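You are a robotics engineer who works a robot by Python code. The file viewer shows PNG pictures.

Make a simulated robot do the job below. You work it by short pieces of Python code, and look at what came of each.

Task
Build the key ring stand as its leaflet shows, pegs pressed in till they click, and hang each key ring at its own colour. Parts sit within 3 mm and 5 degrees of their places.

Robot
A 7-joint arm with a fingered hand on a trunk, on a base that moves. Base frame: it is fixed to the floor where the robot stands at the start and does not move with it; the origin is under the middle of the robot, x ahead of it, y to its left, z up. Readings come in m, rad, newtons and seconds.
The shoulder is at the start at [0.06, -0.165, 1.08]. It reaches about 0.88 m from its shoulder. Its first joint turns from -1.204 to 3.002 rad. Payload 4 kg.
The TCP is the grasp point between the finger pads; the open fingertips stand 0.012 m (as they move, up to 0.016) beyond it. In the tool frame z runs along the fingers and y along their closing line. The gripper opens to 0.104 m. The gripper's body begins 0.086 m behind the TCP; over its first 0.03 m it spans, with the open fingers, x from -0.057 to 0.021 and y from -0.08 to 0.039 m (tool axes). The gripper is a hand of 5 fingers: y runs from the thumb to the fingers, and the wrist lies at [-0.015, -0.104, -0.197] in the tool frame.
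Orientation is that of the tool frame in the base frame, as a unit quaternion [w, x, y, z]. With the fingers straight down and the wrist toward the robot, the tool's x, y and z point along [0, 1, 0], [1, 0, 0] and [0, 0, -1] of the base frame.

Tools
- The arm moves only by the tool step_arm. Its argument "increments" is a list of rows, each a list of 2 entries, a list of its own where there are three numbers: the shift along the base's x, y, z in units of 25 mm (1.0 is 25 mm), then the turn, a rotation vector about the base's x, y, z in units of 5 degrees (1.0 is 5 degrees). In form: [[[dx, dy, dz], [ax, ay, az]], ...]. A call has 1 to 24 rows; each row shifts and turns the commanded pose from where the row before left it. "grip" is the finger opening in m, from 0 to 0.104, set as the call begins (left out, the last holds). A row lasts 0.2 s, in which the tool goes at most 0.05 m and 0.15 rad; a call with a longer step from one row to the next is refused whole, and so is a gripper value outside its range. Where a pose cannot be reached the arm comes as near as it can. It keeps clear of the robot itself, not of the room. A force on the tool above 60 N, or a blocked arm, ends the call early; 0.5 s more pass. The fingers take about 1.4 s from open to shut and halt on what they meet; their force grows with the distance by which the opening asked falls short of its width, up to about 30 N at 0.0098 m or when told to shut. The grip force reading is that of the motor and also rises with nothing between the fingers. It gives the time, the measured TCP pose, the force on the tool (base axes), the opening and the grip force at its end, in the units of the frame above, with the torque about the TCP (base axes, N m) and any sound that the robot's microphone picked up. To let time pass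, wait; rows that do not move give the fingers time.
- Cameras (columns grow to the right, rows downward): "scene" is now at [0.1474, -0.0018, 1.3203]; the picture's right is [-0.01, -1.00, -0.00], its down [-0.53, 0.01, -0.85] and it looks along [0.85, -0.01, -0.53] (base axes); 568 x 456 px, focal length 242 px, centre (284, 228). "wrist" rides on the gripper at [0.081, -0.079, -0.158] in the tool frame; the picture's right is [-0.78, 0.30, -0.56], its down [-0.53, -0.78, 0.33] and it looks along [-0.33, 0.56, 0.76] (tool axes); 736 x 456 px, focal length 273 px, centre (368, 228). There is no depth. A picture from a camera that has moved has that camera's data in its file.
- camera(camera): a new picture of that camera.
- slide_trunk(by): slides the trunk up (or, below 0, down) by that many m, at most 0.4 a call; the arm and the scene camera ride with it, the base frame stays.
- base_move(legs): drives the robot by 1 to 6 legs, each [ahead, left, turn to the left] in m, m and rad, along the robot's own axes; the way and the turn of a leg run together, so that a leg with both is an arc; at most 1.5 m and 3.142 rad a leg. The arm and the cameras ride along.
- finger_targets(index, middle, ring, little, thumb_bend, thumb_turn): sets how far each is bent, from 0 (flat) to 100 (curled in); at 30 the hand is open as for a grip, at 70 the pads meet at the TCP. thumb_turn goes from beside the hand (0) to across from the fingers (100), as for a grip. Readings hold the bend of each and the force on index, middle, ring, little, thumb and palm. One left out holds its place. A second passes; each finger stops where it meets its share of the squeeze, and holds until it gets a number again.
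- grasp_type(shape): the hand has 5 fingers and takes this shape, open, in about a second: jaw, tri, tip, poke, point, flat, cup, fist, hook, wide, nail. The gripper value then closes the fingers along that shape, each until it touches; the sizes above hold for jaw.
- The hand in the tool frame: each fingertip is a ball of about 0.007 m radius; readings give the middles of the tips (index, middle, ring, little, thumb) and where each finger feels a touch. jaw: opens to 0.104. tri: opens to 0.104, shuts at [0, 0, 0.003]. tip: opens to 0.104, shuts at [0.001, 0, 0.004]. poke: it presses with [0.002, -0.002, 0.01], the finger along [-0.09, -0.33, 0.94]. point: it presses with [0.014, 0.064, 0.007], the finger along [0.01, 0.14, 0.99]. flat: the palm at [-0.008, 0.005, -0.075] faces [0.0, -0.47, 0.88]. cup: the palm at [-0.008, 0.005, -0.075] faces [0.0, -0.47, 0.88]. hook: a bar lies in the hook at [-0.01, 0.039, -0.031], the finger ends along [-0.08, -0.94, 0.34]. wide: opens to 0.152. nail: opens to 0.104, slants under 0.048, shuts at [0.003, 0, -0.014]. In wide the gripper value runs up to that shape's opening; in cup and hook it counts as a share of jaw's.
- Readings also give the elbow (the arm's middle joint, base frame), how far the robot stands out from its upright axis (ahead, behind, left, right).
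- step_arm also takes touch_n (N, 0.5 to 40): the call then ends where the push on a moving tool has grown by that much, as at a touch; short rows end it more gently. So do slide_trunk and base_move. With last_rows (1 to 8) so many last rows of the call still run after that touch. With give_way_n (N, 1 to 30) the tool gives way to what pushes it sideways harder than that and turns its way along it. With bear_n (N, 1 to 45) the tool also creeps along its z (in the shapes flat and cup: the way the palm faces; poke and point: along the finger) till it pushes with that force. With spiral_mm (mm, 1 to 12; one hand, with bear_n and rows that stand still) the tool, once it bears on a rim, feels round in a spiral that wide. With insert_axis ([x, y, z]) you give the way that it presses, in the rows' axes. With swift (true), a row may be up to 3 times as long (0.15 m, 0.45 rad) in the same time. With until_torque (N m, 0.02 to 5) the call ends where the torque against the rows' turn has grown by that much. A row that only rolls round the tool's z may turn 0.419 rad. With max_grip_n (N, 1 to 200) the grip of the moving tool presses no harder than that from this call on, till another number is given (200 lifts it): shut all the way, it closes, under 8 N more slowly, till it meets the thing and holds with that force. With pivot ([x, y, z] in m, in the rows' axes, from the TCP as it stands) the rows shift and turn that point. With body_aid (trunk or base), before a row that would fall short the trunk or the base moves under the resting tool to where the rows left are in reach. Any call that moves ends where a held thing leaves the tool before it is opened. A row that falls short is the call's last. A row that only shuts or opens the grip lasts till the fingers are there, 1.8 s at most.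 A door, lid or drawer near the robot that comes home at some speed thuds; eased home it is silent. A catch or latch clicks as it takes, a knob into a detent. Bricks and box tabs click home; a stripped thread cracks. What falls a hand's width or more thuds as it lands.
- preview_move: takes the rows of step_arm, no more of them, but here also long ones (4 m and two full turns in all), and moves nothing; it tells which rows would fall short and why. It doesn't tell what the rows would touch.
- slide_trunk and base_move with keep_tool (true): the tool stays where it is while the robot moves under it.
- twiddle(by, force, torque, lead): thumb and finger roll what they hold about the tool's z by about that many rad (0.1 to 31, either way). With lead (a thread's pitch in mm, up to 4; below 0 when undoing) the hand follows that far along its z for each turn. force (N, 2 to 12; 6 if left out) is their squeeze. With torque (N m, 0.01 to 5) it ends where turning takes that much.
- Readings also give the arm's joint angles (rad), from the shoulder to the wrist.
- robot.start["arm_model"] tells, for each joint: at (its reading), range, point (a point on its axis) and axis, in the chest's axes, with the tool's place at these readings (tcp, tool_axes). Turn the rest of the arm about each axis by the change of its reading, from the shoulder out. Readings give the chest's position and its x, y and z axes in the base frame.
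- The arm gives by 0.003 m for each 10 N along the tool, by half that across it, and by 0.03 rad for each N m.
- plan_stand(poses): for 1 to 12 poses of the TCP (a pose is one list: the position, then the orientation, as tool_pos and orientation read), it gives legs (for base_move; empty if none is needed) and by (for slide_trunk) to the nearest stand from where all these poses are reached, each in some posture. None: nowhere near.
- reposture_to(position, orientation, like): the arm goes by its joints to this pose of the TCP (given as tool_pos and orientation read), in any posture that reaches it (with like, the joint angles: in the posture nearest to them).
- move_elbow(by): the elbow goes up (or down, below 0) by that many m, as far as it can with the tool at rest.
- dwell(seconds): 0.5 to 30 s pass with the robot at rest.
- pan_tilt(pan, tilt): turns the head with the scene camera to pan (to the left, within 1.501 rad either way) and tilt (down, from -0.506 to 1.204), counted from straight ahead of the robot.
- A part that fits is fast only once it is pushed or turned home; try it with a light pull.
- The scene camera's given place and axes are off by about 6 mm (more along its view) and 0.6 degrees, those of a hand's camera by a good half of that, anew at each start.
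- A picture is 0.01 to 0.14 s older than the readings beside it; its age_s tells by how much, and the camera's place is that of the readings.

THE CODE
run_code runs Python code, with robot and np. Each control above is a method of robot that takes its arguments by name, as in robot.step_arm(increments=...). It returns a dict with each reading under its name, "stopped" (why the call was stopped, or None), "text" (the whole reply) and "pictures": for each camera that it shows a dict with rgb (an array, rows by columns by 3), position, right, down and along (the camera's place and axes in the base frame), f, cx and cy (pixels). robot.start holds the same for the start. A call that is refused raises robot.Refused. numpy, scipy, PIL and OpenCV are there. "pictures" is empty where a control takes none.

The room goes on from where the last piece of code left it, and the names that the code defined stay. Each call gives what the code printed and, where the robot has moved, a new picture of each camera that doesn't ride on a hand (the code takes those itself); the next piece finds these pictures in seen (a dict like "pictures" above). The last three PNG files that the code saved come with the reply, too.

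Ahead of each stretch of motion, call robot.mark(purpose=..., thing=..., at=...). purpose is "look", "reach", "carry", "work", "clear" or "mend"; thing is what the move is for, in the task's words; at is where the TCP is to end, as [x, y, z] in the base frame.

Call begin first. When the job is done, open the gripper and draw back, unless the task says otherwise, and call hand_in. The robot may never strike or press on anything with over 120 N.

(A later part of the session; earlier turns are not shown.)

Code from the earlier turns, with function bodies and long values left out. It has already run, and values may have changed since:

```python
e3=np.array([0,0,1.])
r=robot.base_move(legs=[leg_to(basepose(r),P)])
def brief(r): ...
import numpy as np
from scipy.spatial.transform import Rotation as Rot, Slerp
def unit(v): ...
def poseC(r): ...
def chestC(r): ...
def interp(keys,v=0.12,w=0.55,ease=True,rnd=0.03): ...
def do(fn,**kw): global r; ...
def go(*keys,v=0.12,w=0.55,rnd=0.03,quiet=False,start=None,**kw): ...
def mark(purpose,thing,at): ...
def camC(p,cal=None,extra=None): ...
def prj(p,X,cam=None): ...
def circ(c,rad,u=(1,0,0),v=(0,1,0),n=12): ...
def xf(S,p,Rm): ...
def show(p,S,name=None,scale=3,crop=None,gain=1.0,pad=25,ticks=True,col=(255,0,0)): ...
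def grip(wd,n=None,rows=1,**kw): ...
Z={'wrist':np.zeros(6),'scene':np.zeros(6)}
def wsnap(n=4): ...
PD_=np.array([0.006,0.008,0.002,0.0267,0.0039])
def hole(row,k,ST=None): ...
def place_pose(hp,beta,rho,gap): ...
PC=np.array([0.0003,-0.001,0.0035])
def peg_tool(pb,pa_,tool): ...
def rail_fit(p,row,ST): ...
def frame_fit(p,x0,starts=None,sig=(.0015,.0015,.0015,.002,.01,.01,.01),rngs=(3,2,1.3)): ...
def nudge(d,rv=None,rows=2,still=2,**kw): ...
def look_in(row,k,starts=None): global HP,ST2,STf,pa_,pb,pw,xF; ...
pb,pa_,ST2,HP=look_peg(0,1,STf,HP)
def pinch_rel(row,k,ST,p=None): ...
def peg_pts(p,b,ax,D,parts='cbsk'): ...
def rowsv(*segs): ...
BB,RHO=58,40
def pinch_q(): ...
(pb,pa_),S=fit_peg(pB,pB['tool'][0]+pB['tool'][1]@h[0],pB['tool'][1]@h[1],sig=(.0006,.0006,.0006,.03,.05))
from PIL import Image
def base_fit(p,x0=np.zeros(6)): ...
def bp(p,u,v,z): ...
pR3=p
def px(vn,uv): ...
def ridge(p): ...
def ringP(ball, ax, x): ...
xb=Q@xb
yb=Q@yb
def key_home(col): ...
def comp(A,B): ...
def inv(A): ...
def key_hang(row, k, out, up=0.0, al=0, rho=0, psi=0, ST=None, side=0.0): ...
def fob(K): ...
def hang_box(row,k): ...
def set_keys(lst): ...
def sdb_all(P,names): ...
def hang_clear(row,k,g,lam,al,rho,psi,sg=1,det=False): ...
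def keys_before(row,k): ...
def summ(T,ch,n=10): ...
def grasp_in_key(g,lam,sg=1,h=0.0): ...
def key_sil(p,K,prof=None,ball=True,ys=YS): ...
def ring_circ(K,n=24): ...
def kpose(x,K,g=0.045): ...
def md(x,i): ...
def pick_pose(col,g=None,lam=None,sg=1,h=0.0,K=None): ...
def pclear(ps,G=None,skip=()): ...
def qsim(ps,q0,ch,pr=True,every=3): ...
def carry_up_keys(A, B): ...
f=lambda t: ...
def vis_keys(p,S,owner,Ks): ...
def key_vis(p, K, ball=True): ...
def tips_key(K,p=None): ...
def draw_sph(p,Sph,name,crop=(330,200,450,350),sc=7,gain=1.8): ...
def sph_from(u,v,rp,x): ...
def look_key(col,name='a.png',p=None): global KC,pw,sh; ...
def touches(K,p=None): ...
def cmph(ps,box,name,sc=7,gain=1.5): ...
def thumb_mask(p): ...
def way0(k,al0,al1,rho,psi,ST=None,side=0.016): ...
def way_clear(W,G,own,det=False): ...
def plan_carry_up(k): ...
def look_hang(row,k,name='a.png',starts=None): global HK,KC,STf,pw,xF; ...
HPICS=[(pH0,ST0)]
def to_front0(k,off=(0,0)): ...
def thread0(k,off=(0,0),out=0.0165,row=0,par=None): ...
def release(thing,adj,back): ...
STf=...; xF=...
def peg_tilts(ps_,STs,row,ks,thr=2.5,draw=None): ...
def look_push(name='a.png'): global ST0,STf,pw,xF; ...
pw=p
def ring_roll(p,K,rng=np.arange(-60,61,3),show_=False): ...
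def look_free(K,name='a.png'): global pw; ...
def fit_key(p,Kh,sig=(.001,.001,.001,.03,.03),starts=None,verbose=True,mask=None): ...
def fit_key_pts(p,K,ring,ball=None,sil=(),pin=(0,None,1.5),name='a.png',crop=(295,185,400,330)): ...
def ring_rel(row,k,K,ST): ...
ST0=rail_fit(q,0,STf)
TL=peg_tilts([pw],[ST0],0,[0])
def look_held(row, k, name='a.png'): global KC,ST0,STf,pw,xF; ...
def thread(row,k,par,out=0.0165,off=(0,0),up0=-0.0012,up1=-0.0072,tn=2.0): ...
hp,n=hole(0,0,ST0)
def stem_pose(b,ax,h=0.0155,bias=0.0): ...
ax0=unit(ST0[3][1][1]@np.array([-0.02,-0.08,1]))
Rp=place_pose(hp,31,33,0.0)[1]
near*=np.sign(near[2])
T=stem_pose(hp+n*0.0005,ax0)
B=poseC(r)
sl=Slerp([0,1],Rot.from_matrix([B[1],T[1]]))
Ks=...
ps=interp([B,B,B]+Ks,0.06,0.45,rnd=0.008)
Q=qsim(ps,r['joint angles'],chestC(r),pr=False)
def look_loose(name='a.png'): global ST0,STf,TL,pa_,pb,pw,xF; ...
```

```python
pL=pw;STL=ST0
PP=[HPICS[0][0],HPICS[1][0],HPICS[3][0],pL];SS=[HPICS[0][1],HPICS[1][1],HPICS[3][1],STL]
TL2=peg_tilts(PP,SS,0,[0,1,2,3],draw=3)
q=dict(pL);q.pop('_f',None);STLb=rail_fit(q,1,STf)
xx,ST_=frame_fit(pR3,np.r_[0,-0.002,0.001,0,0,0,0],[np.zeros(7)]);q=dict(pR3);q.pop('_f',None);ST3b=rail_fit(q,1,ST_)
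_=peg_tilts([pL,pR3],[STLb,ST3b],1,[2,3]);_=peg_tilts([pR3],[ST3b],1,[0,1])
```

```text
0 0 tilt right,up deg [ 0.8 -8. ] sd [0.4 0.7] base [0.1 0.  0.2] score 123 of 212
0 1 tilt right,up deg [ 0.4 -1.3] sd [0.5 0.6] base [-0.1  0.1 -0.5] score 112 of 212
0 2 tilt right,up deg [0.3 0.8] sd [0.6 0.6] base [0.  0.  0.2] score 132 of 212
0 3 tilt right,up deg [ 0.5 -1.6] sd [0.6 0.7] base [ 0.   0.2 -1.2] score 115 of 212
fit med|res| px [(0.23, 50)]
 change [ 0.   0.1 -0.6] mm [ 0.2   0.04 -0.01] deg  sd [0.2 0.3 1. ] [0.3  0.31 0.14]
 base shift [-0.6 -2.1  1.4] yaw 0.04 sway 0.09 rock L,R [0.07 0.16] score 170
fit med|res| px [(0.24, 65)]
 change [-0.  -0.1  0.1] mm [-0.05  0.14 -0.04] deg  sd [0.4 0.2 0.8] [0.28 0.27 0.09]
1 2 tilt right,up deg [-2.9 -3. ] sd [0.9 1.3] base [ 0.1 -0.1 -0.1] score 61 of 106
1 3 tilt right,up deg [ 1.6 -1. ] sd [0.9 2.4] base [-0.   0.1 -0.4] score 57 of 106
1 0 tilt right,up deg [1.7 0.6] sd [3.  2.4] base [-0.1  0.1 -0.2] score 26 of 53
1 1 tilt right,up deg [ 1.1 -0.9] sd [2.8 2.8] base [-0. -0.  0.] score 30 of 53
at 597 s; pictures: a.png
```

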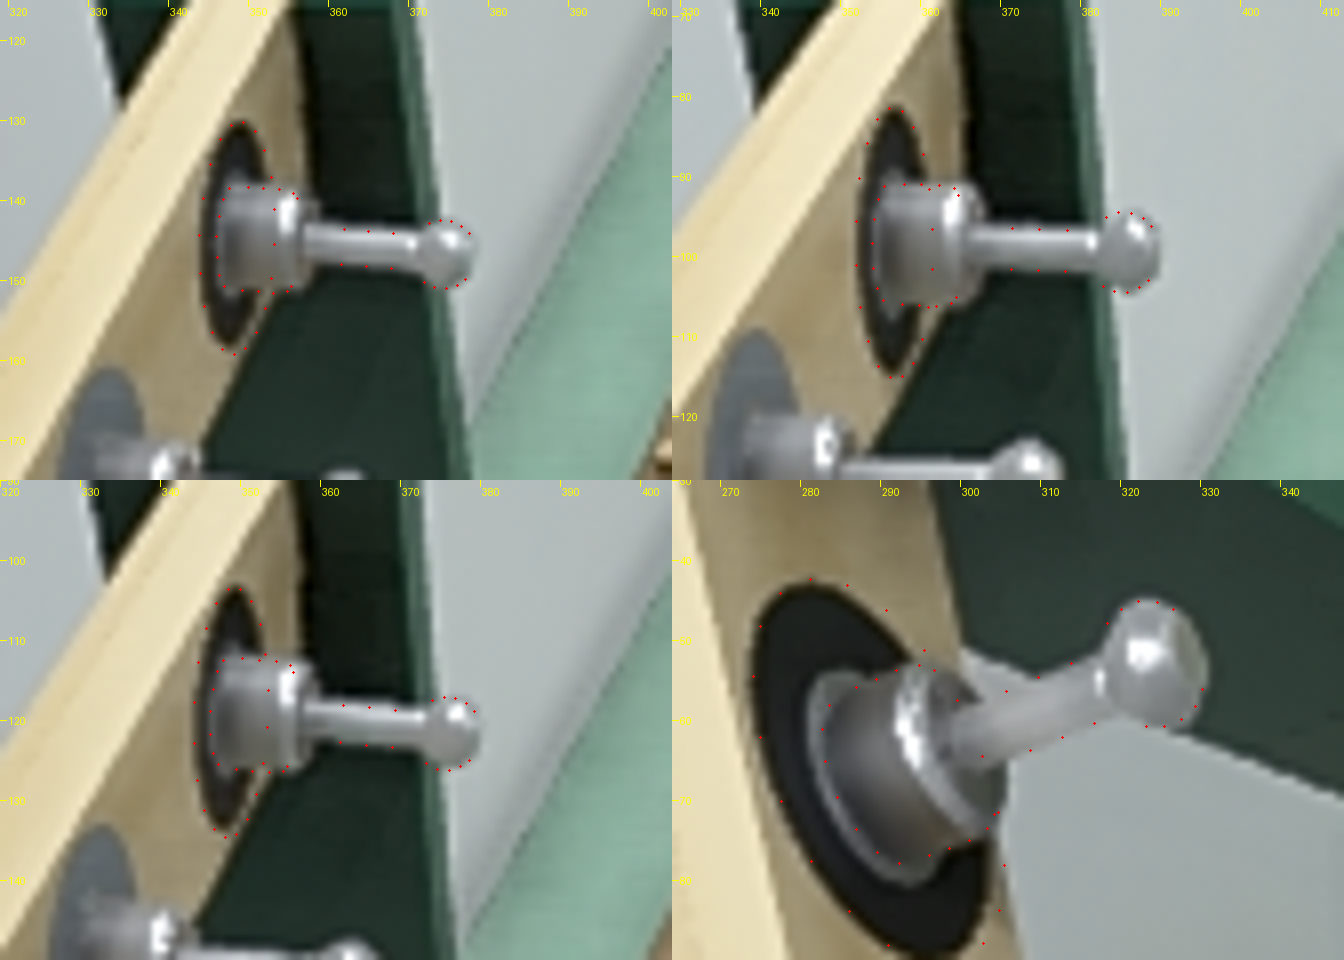

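```python
hp,n=hole(0,0,ST0);Rr=ST0[3][1][1];axL=unit(Rr@np.array([0.012,-0.145,1]));bL=hp+n*0.0006
tg=bL+axL*0.0150-near*0.0003-pw['tool'][1]@PC;print((tg-pw['tool'][0])*1000)
go((tg,pw['tool'][1]),start=pw['tool'],v=0.02,w=0.3,rnd=0.002,quiet=True);brief(r)
look_loose()
hp,n=hole(0,0,ST0);Rr=ST0[3][1][1];tg=hp+n*0.0006+axL*0.0150-near*0.0003-pw['tool'][1]@PC;d_=tg-pw['tool'][0];print('residual',(d_*1000).round(1))
```

```text
[-1.0742  8.7861 -1.3155]
stopped None | tcpC [0.2264 0.4494 1.1259] F [-0.1525 -0.5628  0.7   ] M [-0.0096 -0.0027 -0.02  ] w 0.0222 gf 0.1
  axesC [0.674 0.555 0.488] [ 0.561  0.047 -0.827] [-0.481  0.831 -0.279] q [1.269, 0.353, -1.45, 1.417, -2.536, 1.148, 0.356]
  ff [0.1, 0.1, 0.0, 0.0, 0.0, 0.0] bend [59.0, 93.0, 95.0, 96.0, 61.0, 100.0] baseC [ 0.251  -0.2793] 89.5 chestz 1.3735 elbowC [0.5216 0.0922 1.2777]
  >> joints allow a turn about the tool's z of: [4.189, -1.047]
 base shift [ 1.  -0.2  0.3] yaw -0.2 sway -0.15 rock L,R [-0.12  0.04] score 167
fit med|res| px [(0.37, 132)]
 change [-0.3  0.4 -0.3] mm [0.61 0.1  0.15] deg  sd [0.1 0.2 0.2] [0.29 0.14 0.12]
0 0 tilt right,up deg [ 0.4 -9.5] sd [1.6 3. ] base [ 0.1 -0.1  0.2] score 29 of 53
 tips vs hole [[9.8, -19.7, 15.8], [-11.0, 13.5, 15.1]] PC [-0.9 -2.8 15.8]
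residual [0.8 0.4 0.5]
at 598 s; pictures: scene, a.png
```

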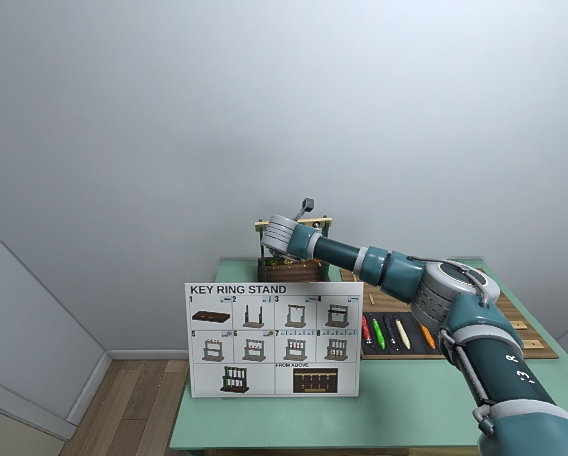

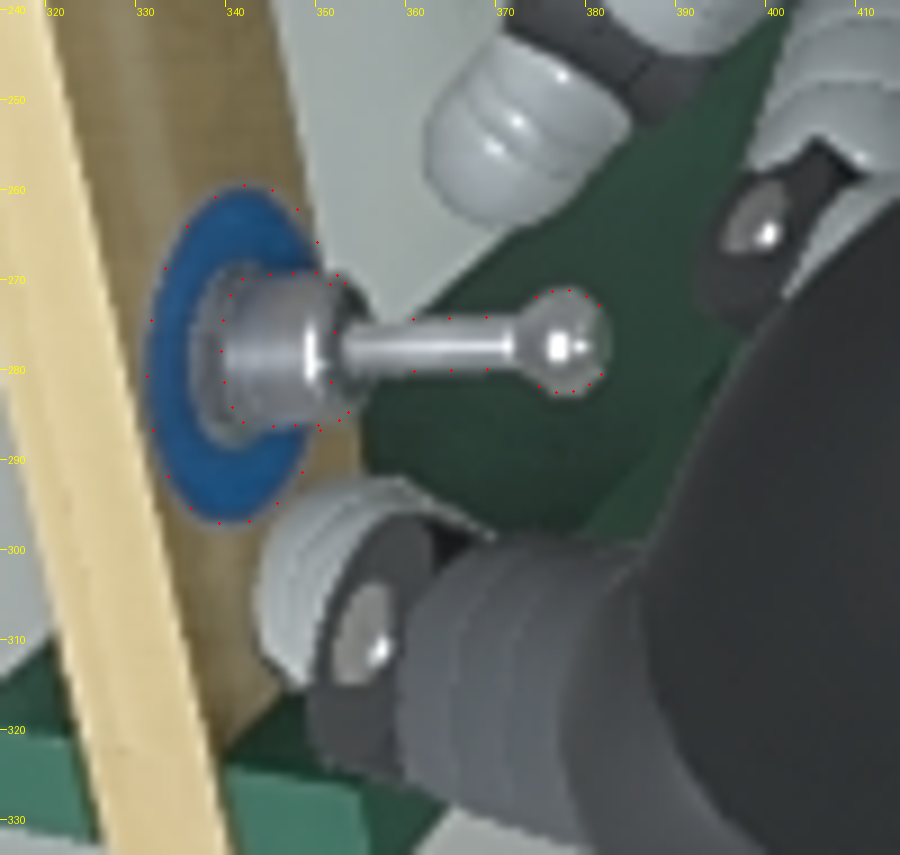

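```python
nudge(np.array([0.0006,0.0002,0.0004]),rows=1,still=5,grip=0,max_grip_n=4)
BB_=BB;BB=31;pinch_q();BB=BB_
HP=peg_tool(hp+n*0.0006,axL,pw['tool'])
xF=np.r_[0.0005,-0.0005,0.0003,-0.003,0,0,0]
look_in(0,0);pinch_rel(0,0,ST2)
```

```text
stopped None | tcpC [0.2268 0.4498 1.1263] F [-0.138  -0.2469 -0.9   ] M [ 0.0123 -0.0069  0.    ] w 0.0 gf 3.1
  axesC [0.674 0.555 0.488] [ 0.561  0.047 -0.827] [-0.481  0.831 -0.279] q [1.269, 0.354, -1.449, 1.415, -2.534, 1.147, 0.353]
  ff [4.3, 0.0, 0.0, 0.0, 3.2, 0.0] bend [69.0, 97.0, 99.0, 100.0, 68.0, 100.0] baseC [ 0.251  -0.2793] 89.5 chestz 1.3735 elbowC [0.5216 0.0922 1.2777]
  >> mean force: [0.23, -0.71, -0.2] | touch: [[0.0006, -0.0004, 0.0061], -, -, -, [-0.0009, -0.0051, 0.0033]] | joints allow a turn about the tool's z of: [4.189, -1.047]
pinch: tips 15.1 mm apart, mid [ 0.8 -3.6  3.6], touch mid [-0.2 -2.8  4.7], stem to near side -1.4
 base shift [ 1.7 -1.2  0. ] yaw -0.13 sway -0.46 rock L,R [0.2  0.19] score 160
 peg change [-0.5  0.6  0.8] [ 0.7 -4.4] score 15.4
fit med|res| px [(0.34, 124)]
 change [-0.4  0.1  0.1] mm [0.77 0.1  0.15] deg  sd [0.1 0.2 0.2] [0.29 0.14 0.12]
 tip vs hole (right, up, gap) mm [ 1.07  2.26 -6.5 ]  axis tilt (right,up) deg [  3.9 -11.4]
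 in hand (array([ 0.0102, -0.0039,  0.016 ]), array([-0.5336,  0.2162, -0.8176])) tips [[0.0019, 0.0039, 0.0042], [-0.0004, -0.011, 0.0029]]
  PC vs hole (right,up,out) mm [ 1.3 -3.2 15. ]
  tips vs hole (right,up,out) mm [-0.1 -0.3 15.2]
  touch vs hole (right,up,out) mm [-0.7 -1.7 14.7]
at 600 s; pictures: scene, a.png
```

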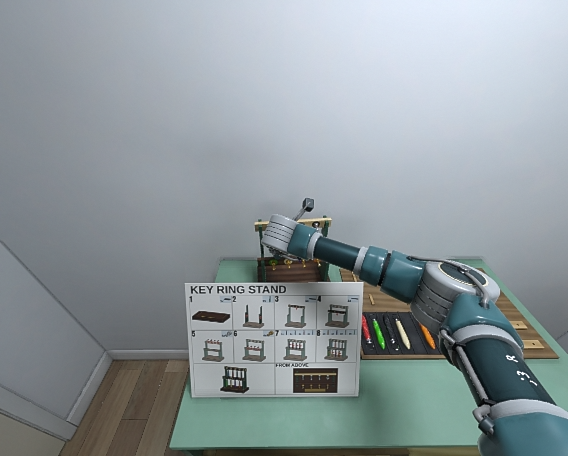

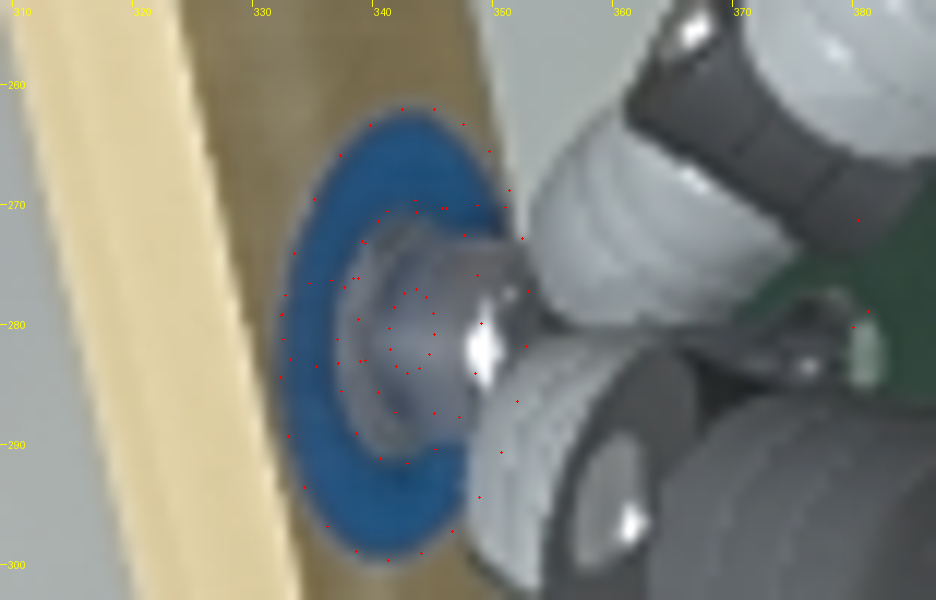

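```python
do('step_arm',increments=rowsv((np.zeros(3),2),(-near*0.0014,1),(np.zeros(3),1)),grip=0.014);brief(r)
grip(0,4,rows=4)
BB=31;pinch_q();BB=58
HP=(np.array([0.0092,-0.0018,0.0155]),unit(np.array([-0.55,0.12,-0.825])))
look_in(0,0);pinch_rel(0,0,ST2)
```

```text
stopped None | tcpC [0.226  0.4497 1.1255] F [-0.1652 -0.1507 -0.8   ] M [-0.0069 -0.0123  0.01  ] w 0.0156 gf 0.1
  axesC [0.674 0.555 0.488] [ 0.561  0.047 -0.827] [-0.481  0.831 -0.279] q [1.267, 0.351, -1.45, 1.414, -2.538, 1.147, 0.354]
  ff [0.1, 0.0, 0.0, 0.0, 0.0, 0.0] bend [64.0, 93.0, 95.0, 96.0, 65.0, 100.0] baseC [ 0.251  -0.2793] 89.5 chestz 1.3735 elbowC [0.5216 0.0922 1.2777]
  >> joints allow a turn about the tool's z of: [4.189, -1.047]
stopped None | tcpC [0.2269 0.449  1.1256] F [-0.8641  0.483   0.4   ] M [-0.0536  0.0056  0.    ] w 0.0024 gf 3.3
  axesC [0.674 0.555 0.488] [ 0.561  0.047 -0.827] [-0.481  0.831 -0.279] q [1.267, 0.353, -1.45, 1.417, -2.538, 1.148, 0.356]
  ff [2.4, 0.1, 0.0, 0.0, 1.8, 0.0] bend [70.0, 96.0, 98.0, 99.0, 69.0, 100.0] baseC [ 0.251  -0.2793] 89.5 chestz 1.3735 elbowC [0.5216 0.0922 1.2777]
  >> mean force: [-0.36, 0.27, 0.05] | touch: [[0.0048, 0.0013, 0.0026], -, -, -, [0.0029, -0.0027, -0.0002]] | joints allow a turn about the tool's z of: [4.189, -1.047]
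pinch: tips 13.9 mm apart, mid [ 1.2 -0.7  3. ], touch mid [ 3.8 -0.7  1.2], stem to near side 3.2
 base shift [ 1. -2.  1.] yaw -0.19 sway 0.6 rock L,R [0.   0.29] score 184
 peg change [ 1.6  1.1 -0.9] [0.6 1.3] score 17.0
fit med|res| px [(0.18, 133)]
 change [-0.2  0.3 -0.2] mm [ 0.2  -0.03  0.01] deg  sd [0.1 0.2 0.2] [0.24 0.15 0.13]
 tip vs hole (right, up, gap) mm [-2.06 -2.36 -6.62]  axis tilt (right,up) deg [-0.1 -6.3]
 in hand (array([ 0.0104, -0.0001,  0.0159]), array([-0.5428,  0.0978, -0.8342])) tips [[0.0021, 0.0062, 0.0026], [0.0003, -0.0076, 0.0034]]
  PC vs hole (right,up,out) mm [-4.7 -4.3 15. ]
  tips vs hole (right,up,out) mm [-3.9 -3.4 15.5]
  touch vs hole (right,up,out) mm [-1.3 -1.6 15.8]
at 604 s; pictures: scene, a.png
```

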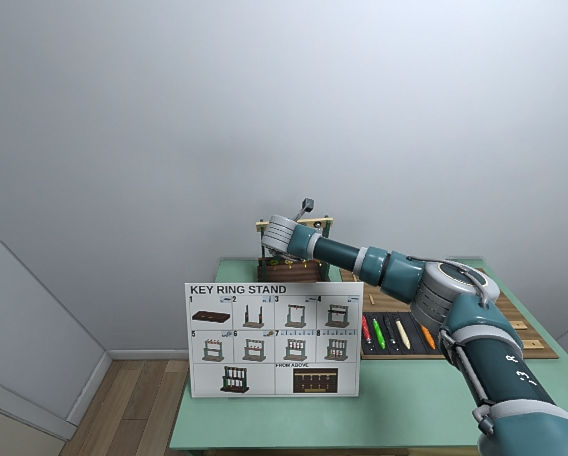

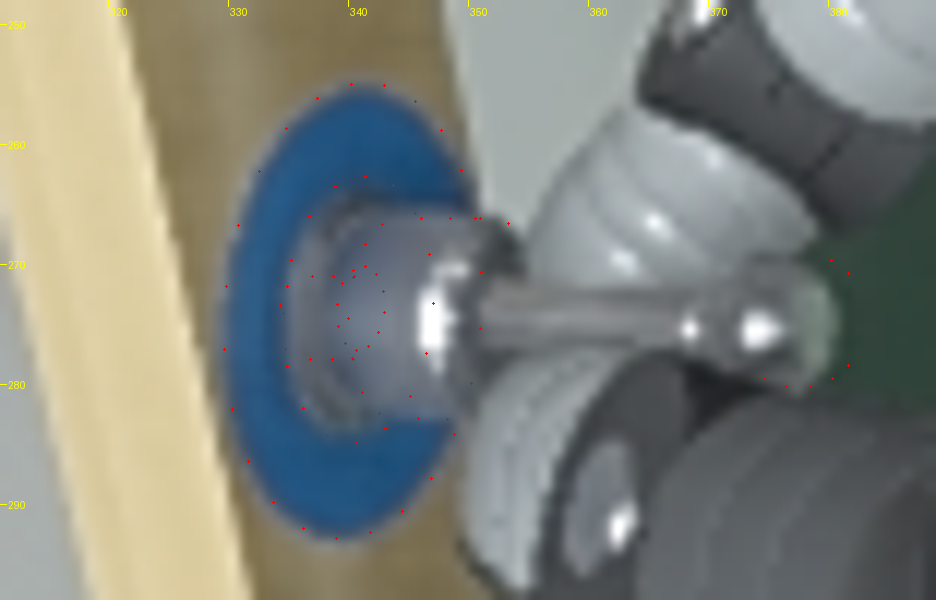

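```python
do('step_arm',increments=rowsv((np.zeros(3),2),(near*0.0009,1),(np.zeros(3),1)),grip=0.012);brief(r)
look_loose('b.png')
hp,n=hole(0,0,ST0);Rr=ST0[3][1][1];print('PC to near of stem',((pw['tool'][0]+pw['tool'][1]@PC-(hp+n*0.0006+axL*0.015))@near*1000).round(1))
```

```text
stopped None | tcpC [0.2263 0.4492 1.126 ] F [0.4539 0.2324 0.1   ] M [ 0.022  -0.0042  0.02  ] w 0.0137 gf 0.1
  axesC [0.674 0.555 0.488] [ 0.561  0.047 -0.827] [-0.481  0.831 -0.279] q [1.267, 0.353, -1.45, 1.417, -2.536, 1.147, 0.354]
  ff [0.0, 0.1, 0.0, 0.0, 0.0, 0.0] bend [65.0, 93.0, 95.0, 96.0, 65.0, 100.0] baseC [ 0.251  -0.2793] 89.5 chestz 1.3735 elbowC [0.5216 0.0922 1.2777]
  >> joints allow a turn about the tool's z of: [4.189, -1.047]
 base shift [ 0.1 -0.6  1.2] yaw -0.22 sway -0.02 rock L,R [-0.08 -0.07] score 164
fit med|res| px [(0.39, 131)]
 change [-0.4  0.2  0.1] mm [0.74 0.2  0.21] deg  sd [0.1 0.2 0.2] [0.29 0.14 0.12]
0 0 tilt right,up deg [-0.3 -4.7] sd [1.4 2.8] base [ 0.1 -0.1  0.1] score 24 of 53
 tips vs hole [[7.8, -14.8, 15.7], [-7.7, 7.5, 16.1]] PC [-1.  -3.  15.8]
PC to near of stem -1.5
at 605 s; pictures: scene, b.png
```

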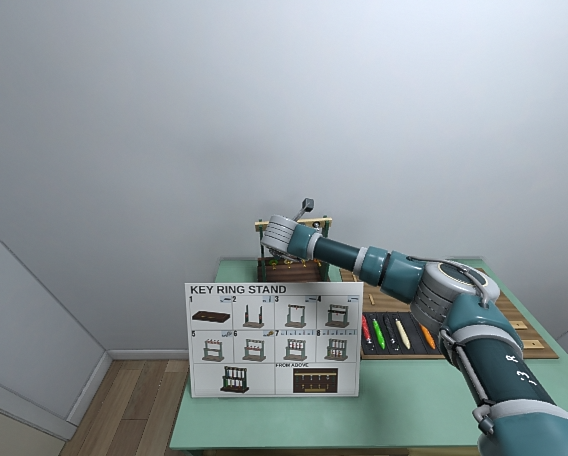

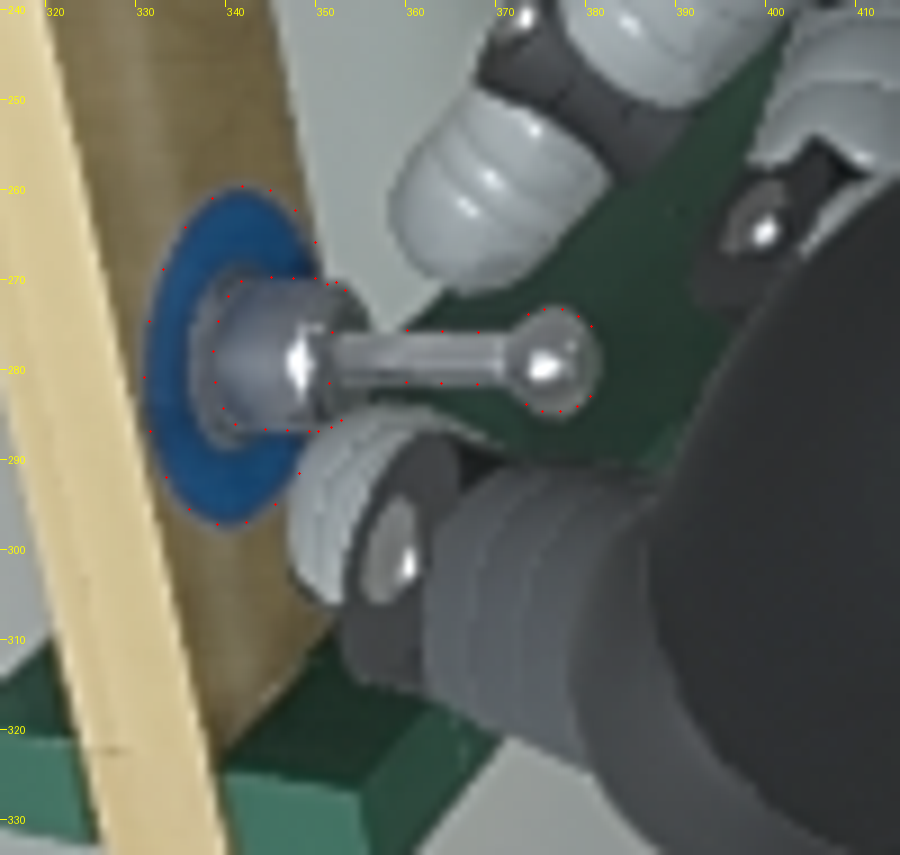

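```python
nudge(np.array([0.00025,0,0.0012]),rows=1,still=4,grip=0,max_grip_n=3)
BB=31;pinch_q();BB=58
HP=(np.array([0.0088,-0.0022,0.016]),unit(np.array([-0.53,0.10,-0.84])))
xF=np.r_[0.0005,-0.0005,0.0005,-0.003,0,0,0]
look_in(0,0);pinch_rel(0,0,ST2)
```

```text
stopped None | tcpC [0.2265 0.4483 1.1274] F [-1.4415  0.3196  0.2   ] M [ 0.0151 -0.0165  0.    ] w 0.0 gf 3.3
  axesC [0.672 0.555 0.489] [ 0.562  0.048 -0.826] [-0.482  0.83  -0.28 ] q [1.271, 0.354, -1.449, 1.421, -2.534, 1.152, 0.354]
  ff [2.8, 0.0, 0.1, 0.0, 3.0, 0.0] bend [68.0, 96.0, 98.0, 99.0, 70.0, 100.0] baseC [ 0.251  -0.2793] 89.5 chestz 1.3735 elbowC [0.5158 0.0904 1.2798]
  >> mean force: [-0.31, -0.14, 0.37] | touch: [[0.002, 0.0023, 0.0037], -, -, -, [0.0009, -0.001, 0.0026]] | joints allow a turn about the tool's z of: [4.189, -1.047]
pinch: tips 14.6 mm apart, mid [0.5 0.  3.2], touch mid [1.4 0.6 3.2], stem to near side 0.9
 base shift [ 0.3 -1.2  1.6] yaw -0.17 sway 0.29 rock L,R [-0.09 -0.01] score 166
 peg change [ 0.3 -0.3 -0.5] [ 1.  -6.3] score 14.2
fit med|res| px [(0.38, 129)]
 change [-0.5  0.2  0.2] mm [0.78 0.17 0.16] deg  sd [0.1 0.2 0.2] [0.3  0.14 0.12]
 tip vs hole (right, up, gap) mm [-2.2   0.86 -4.7 ]  axis tilt (right,up) deg [ 5.1 -9.9]
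 in hand (array([ 0.0086, -0.0017,  0.0157]), array([-0.507 ,  0.2082, -0.8364])) tips [[0.0018, 0.0072, 0.0036], [-0.0008, -0.0072, 0.0029]]
  PC vs hole (right,up,out) mm [-2.  -1.7 15.8]
  tips vs hole (right,up,out) mm [-1.4 -1.9 16.5]
  touch vs hole (right,up,out) mm [-0.4 -1.9 16.1]
at 607 s; pictures: scene, a.png
```

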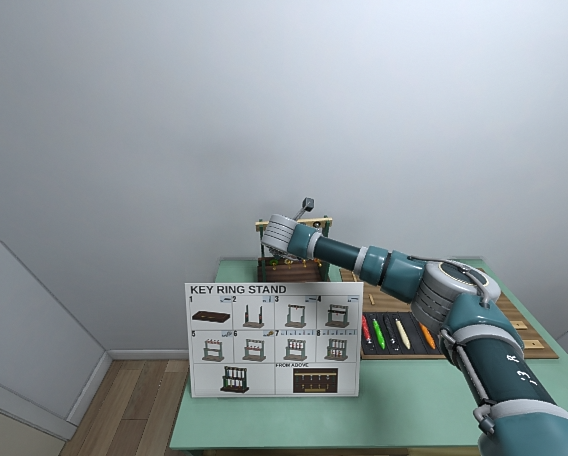

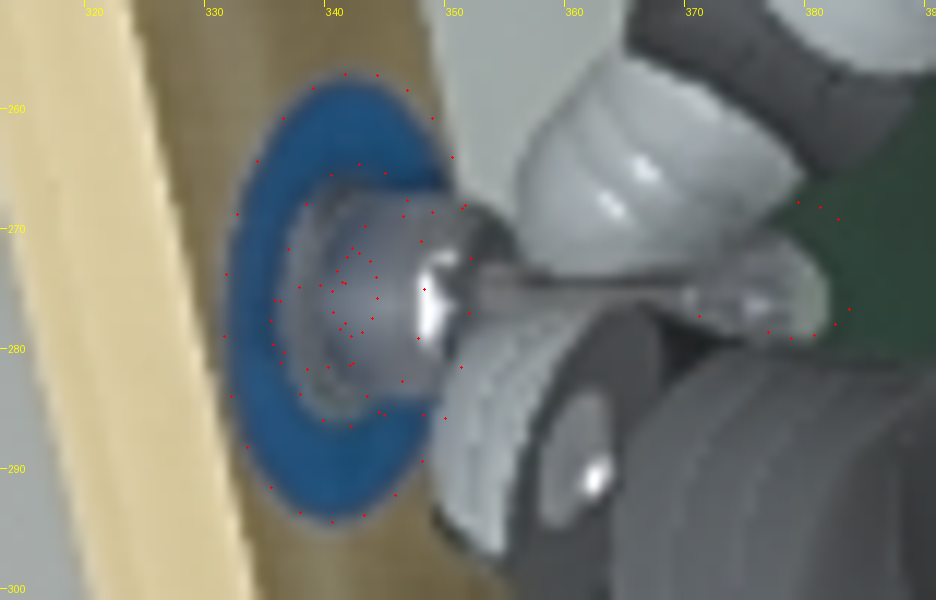

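```python
mark('work','silver peg',hole(0,0)[0]-yb*0.008)
do('step_arm',increments=rowsv((e3*0.0019+yb*0.001,2),(yb*0.011+e3*0.0013,6)),touch_n=3.5,max_grip_n=5);brief(r);print('snap' in r['text'])
def look_top(k,starts=None):
    look_in(0,k,starts or [np.r_[0,0,0,0,s_,a,b_] for s_ in (0,.008,-.008) for a,b_ in ((0,0),(.02,.01),(.035,.02),(.037,.037))]);pinch_rel(0,k,ST2)
    global BB
    BB=31;pinch_q();BB=58
HP=(np.array([0.0086,-0.0017,0.0157]),unit(np.array([-0.53,0.08,-0.84])))
look_top(0)
```

```text
stopped stopped in row 8: the force on the tool changed by as much as was asked; the commanded pose now lies on the row's line, as far along as the tool got | tcpC [0.2246 0.4572 1.1304] F [ 0.8605 -1.939  -1.    ] M [-0.0494  0.0276 -0.03  ] w 0.0018 gf 4.9
  axesC [0.674 0.555 0.488] [ 0.561  0.047 -0.827] [-0.481  0.831 -0.279] q [1.278, 0.337, -1.443, 1.377, -2.52, 1.136, 0.332]
  ff [5.6, 0.1, 0.1, 0.0, 4.9, 0.0] bend [69.0, 99.0, 100.0, 100.0, 71.0, 100.0] baseC [ 0.251  -0.2793] 89.5 chestz 1.3735 elbowC [0.5113 0.0905 1.2818]
  >> touch: [[0.0021, 0.0026, 0.0036], -, -, -, [0.0013, -0.0021, 0.0028]] | joints allow a turn about the tool's z of: [4.189, -1.047] | stopped in row 8: the force on the tool changed by as much as was asked; the commanded pose now lies on the row's line, as far along as the tool got
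False
 base shift [ 0.2 -0.8  3.4] yaw -0.23 sway 0.2 rock L,R [2.29 1.82] score 158
 peg change [ 0.9 -0.3 -1.5] [0.1 0.8] score 15.0
fit med|res| px [(0.34, 126)]
 change [-0.5 -0.2  0.7] mm [0.66 0.31 0.21] deg  sd [0.1 0.2 0.2] [0.29 0.15 0.12]
 tip vs hole (right, up, gap) mm [-0.67 -0.01 -5.18]  axis tilt (right,up) deg [ 0.3 -5.8]
 in hand (array([0.0083, 0.    , 0.0154]), array([-0.5315,  0.0671, -0.8444])) tips [[0.0012, 0.007, 0.0041], [-0.0008, -0.0072, 0.0029]]
  PC vs hole (right,up,out) mm [-1.8 -1.3 15. ]
  tips vs hole (right,up,out) mm [-1.6 -1.6 15.6]
  touch vs hole (right,up,out) mm [-0.2 -1.  15.1]
pinch: tips 14.4 mm apart, mid [ 0.2 -0.1  3.5], touch mid [1.7 0.2 3.2], stem to near side 1.4
at 609 s; pictures: scene, a.png
```

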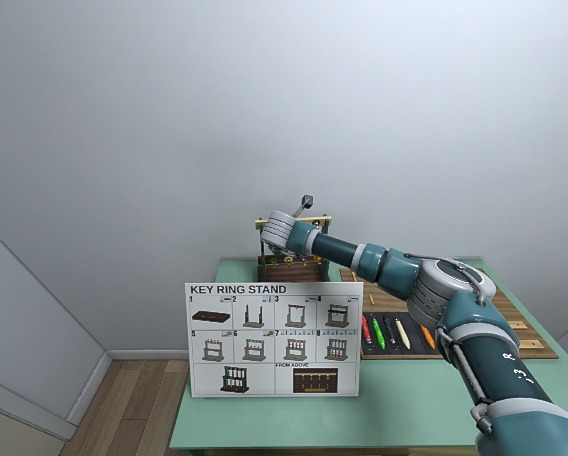

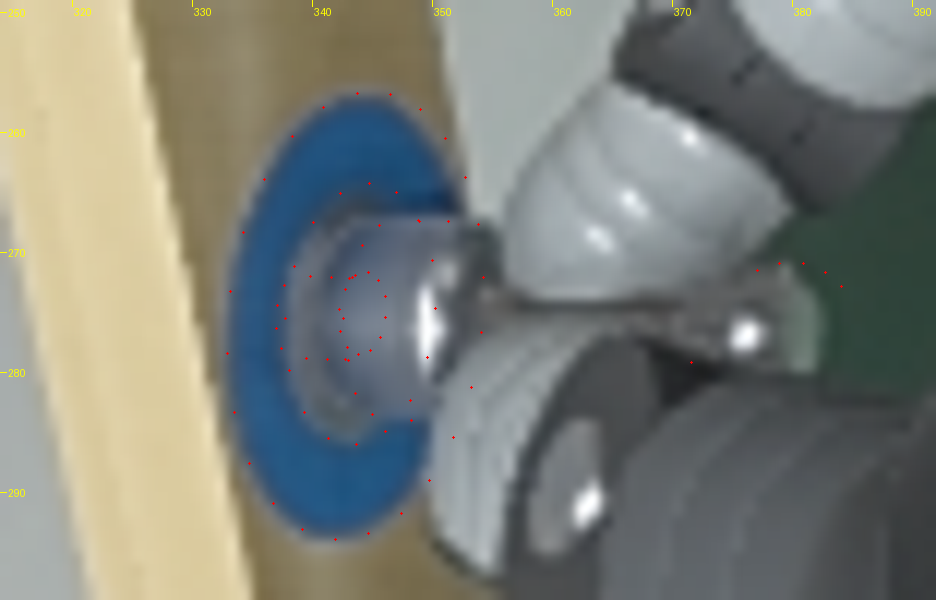

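```python
do('step_arm',increments=rowsv((e3*0.0012+yb*0.002,2),(yb*0.0045+e3*0.0004,5),(np.zeros(3),3)),max_grip_n=7);brief(r);print('snap' in r['text'])
look_top(0)
```

```text
stopped None | tcpC [0.2259 0.461  1.1337] F [ 0.8021 -8.7107 -2.3   ] M [-0.0659  0.0125 -0.01  ] w 0.0 gf 6.8
  axesC [0.672 0.559 0.486] [ 0.56   0.045 -0.827] [-0.484  0.828 -0.283] q [1.283, 0.328, -1.442, 1.354, -2.508, 1.129, 0.316]
  ff [10.6, 0.1, 0.0, 0.0, 6.9, 0.0] bend [68.0, 100.0, 100.0, 100.0, 70.0, 100.0] baseC [ 0.251  -0.2793] 89.5 chestz 1.3731 elbowC [0.5083 0.0965 1.2808]
  >> mean force: [-1.55, -8.35, -2.08] | touch: [[0.0026, 0.004, 0.0049], -, -, -, [0.0011, -0.0017, 0.0027]] | joints allow a turn about the tool's z of: [4.189, -1.047]
False
 base shift [-0.3 -1.4  3. ] yaw -0.23 sway 0.19 rock L,R [2.89 2.39] score 163
 peg change [-0.7  0.4  1.4] [-1.   3.3] score 14.2
fit med|res| px [(0.19, 123)]
 change [-0.4 -0.9  1.2] mm [0.4  0.27 0.27] deg  sd [0.1 0.2 0.2] [0.25 0.15 0.12]
 tip vs hole (right, up, gap) mm [-0.31  2.74 -6.79]  axis tilt (right,up) deg [-2.3 -4.3]
 in hand (array([ 0.0088, -0.0015,  0.0157]), array([-0.547 ,  0.0089, -0.8371])) tips [[0.0021, 0.0068, 0.0039], [0.0001, -0.0063, 0.0034]]
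  PC vs hole (right,up,out) mm [-1.   0.1 13.8]
  tips vs hole (right,up,out) mm [-0.1 -0.1 13.8]
  touch vs hole (right,up,out) mm [ 0.9 -0.5 13.3]
pinch: tips 13.3 mm apart, mid [1.1 0.2 3.6], touch mid [1.8 1.2 3.8], stem to near side 0.6
at 611 s; pictures: scene, a.png
```

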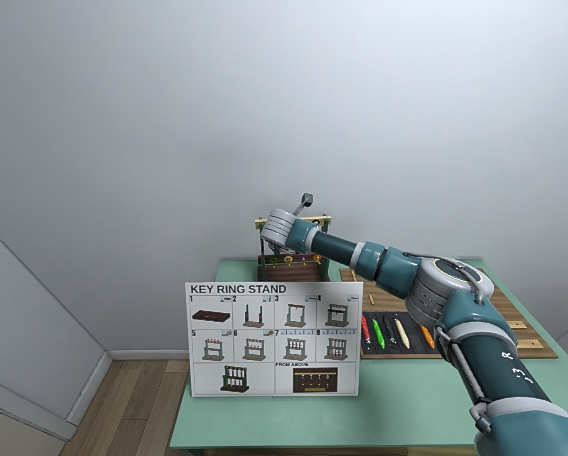

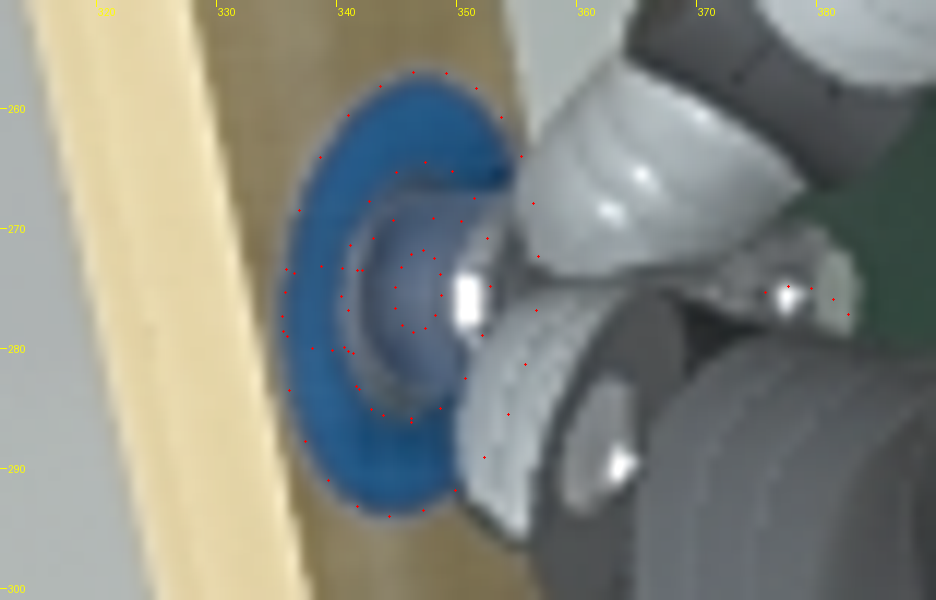

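```python
def nom(row,k,ST,name='a.png'):
    hp,n=hole(row,k,ST);Rr=ST[3+row][1][1];print(' nominal hole, knob px',prj(pw,np.array([hp,hp+n*0.0267])).round(1).tolist());c=prj(pw,hp)[0]
    show(pw,np.r_[peg_pts(pw,hp,n,PD_),xf(circ([0,0,0],0.0135,n=20),hp,Rr)],name,scale=12,crop=(int(c[0]-22),int(c[1]-26),int(c[0]+50),int(c[1]+24)),gain=1.3)
nom(0,0,ST2,'b.png')
do('step_arm',increments=rowsv((-xb*0.002+yb*0.0006-e3*0.0003,3),(np.zeros(3),3)),max_grip_n=7);brief(r);print('snap' in r['text'])
look_top(0,[np.r_[0,0,0,0,s_,a,a] for s_ in (0,-.008) for a in (0,-.008)]);nom(0,0,ST2)
```

```text
nominal hole, knob px [[346.9, 275.3], [378.7, 278.3]]
stopped None | tcpC [0.2238 0.4608 1.1336] F [ 2.1619 -8.7416 -2.    ] M [-0.0412 -0.0013 -0.03  ] w 0.0 gf 7.1
  axesC [0.674 0.556 0.486] [ 0.561  0.044 -0.827] [-0.482  0.83  -0.282] q [1.283, 0.321, -1.442, 1.346, -2.51, 1.127, 0.314]
  ff [9.8, 0.0, 0.0, 0.0, 7.2, 0.1] bend [68.0, 100.0, 100.0, 100.0, 70.0, 100.0] baseC [ 0.251  -0.2793] 89.5 chestz 1.3731 elbowC [0.5017 0.0948 1.2822]
  >> mean force: [-0.8, -8.5, -0.46] | touch: [[0.0025, 0.0037, 0.0045], -, -, -, [0.0007, -0.0006, 0.0028]] | joints allow a turn about the tool's z of: [4.189, -1.047]
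False
 base shift [-0.2 -1.9  4.1] yaw -0.3 sway -0.18 rock L,R [2.79 2.38] score 155
 peg change [ 0.7 -0.1 -0.4] [-0.6  4.6] score 13.0
fit med|res| px [(0.25, 126)]
 change [-0.1  0.   0.1] mm [0.45 0.17 0.15] deg  sd [0.1 0.2 0.2] [0.25 0.14 0.12]
 tip vs hole (right, up, gap) mm [ 0.01  1.91 -7.02]  axis tilt (right,up) deg [-5.4 -0.8]
 in hand (array([ 0.009 , -0.0009,  0.0154]), array([-0.5542, -0.0706, -0.8294])) tips [[0.0006, 0.0067, 0.0037], [0.0008, -0.0073, 0.0031]]
  PC vs hole (right,up,out) mm [-1.7  0.  13.4]
  tips vs hole (right,up,out) mm [-1.3  0.2 13.9]
  touch vs hole (right,up,out) mm [ 0.3 -0.9 13.2]
pinch: tips 14.0 mm apart, mid [ 0.7 -0.3  3.4], touch mid [1.6 1.6 3.6], stem to near side 0.6
 nominal hole, knob px [[347.1, 274.6], [379.0, 277.5]]
at 612 s; pictures: scene, b.png, a.png
```

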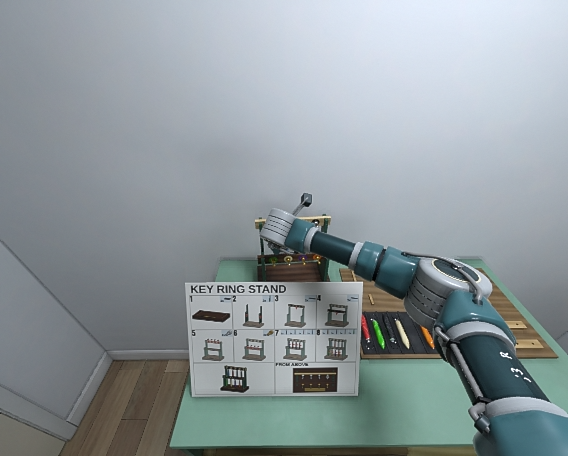

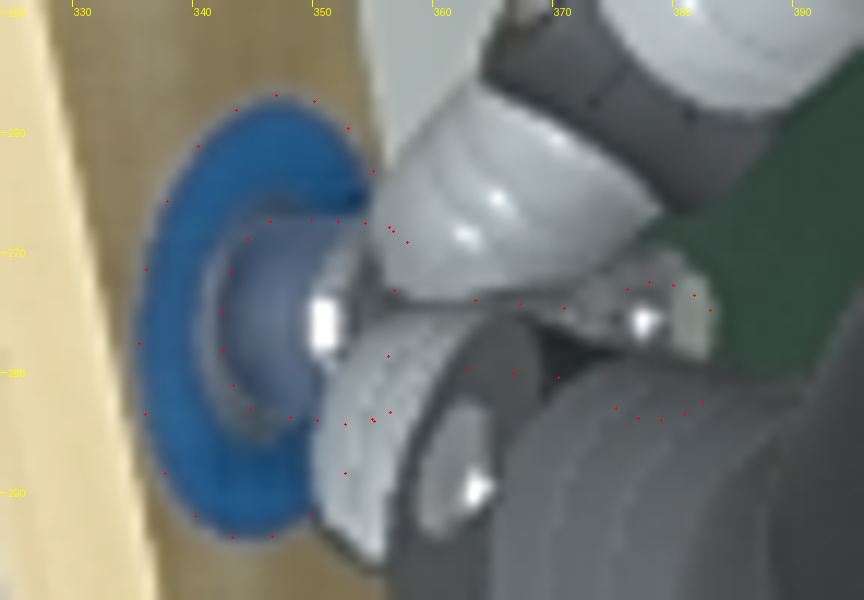

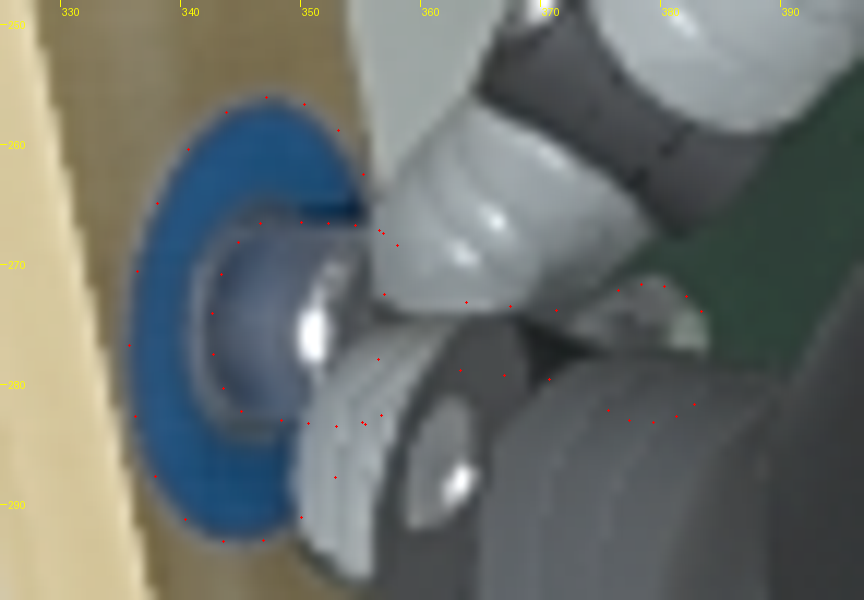

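```python
do('step_arm',increments=rowsv((-yb*0.006-e3*0.0012+xb*0.0008,2),(-yb*0.009-e3*0.0014+xb*0.0004,4),(-yb*0.005,3),(np.zeros(3),2)),max_grip_n=4);brief(r)
xF=np.r_[0.0003,-0.001,0.0008,-0.003,0,0,0]
HP=(np.array([0.0088,-0.0012,0.0155]),unit(np.array([-0.54,0.02,-0.84])))
look_top(0,[np.r_[0,0,0,0,s_,a,b_] for s_ in (0,.006,-.006) for a,b_ in ((0,0),(-.012,0),(-.02,-.01))]);nom(0,0,ST2,'b.png')
```

```text
stopped None | tcpC [0.2267 0.4454 1.1291] F [-0.1216  0.797  -0.1   ] M [ 0.0096  0.0027 -0.04  ] w 0.0 gf 3.8
  axesC [0.674 0.556 0.486] [ 0.561  0.044 -0.827] [-0.482  0.83  -0.282] q [1.269, 0.361, -1.443, 1.438, -2.532, 1.164, 0.356]
  ff [4.0, 0.0, 0.0, 0.1, 3.9, 0.0] bend [69.0, 99.0, 100.0, 100.0, 70.0, 100.0] baseC [ 0.251  -0.2793] 89.5 chestz 1.3729 elbowC [0.5167 0.0907 1.2793]
  >> mean force: [-0.09, 0.58, -0.03] | touch: [[0.002, 0.0019, 0.0039], -, -, -, [0.0004, -0.0023, 0.0032]] | joints allow a turn about the tool's z of: [4.189, -1.047]
 base shift [ 1.6 -1.3  0.8] yaw -0.25 sway 0.04 rock L,R [-0.85  0.16] score 199
 peg change [ 0.5 -0.2 -1.1] [ 1.4 -7.5] score 15.3
fit med|res| px [(0.23, 135)]
 change [-0.  -0.2  0.4] mm [0.44 0.22 0.11] deg  sd [0.1 0.2 0.2] [0.25 0.14 0.12]
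 tip vs hole (right, up, gap) mm [-0.65 -0.01 -4.88]  axis tilt (right,up) deg [ 2.1 -6.9]
 in hand (array([ 0.0085, -0.    ,  0.0154]), array([-0.5147,  0.15  , -0.8441])) tips [[0.0006, 0.0067, 0.0037], [0.0011, -0.0074, 0.0026]]
  PC vs hole (right,up,out) mm [-2.  -0.9 15.3]
  tips vs hole (right,up,out) mm [-1.4 -0.5 15.9]
  touch vs hole (right,up,out) mm [-1.2 -0.6 15.3]
pinch: tips 14.2 mm apart, mid [ 0.8 -0.4  3.2], touch mid [ 1.2 -0.2  3.6], stem to near side 0.1
 nominal hole, knob px [[343.8, 275.5], [376.3, 276.6]]
at 615 s; pictures: scene, a.png, b.png
```

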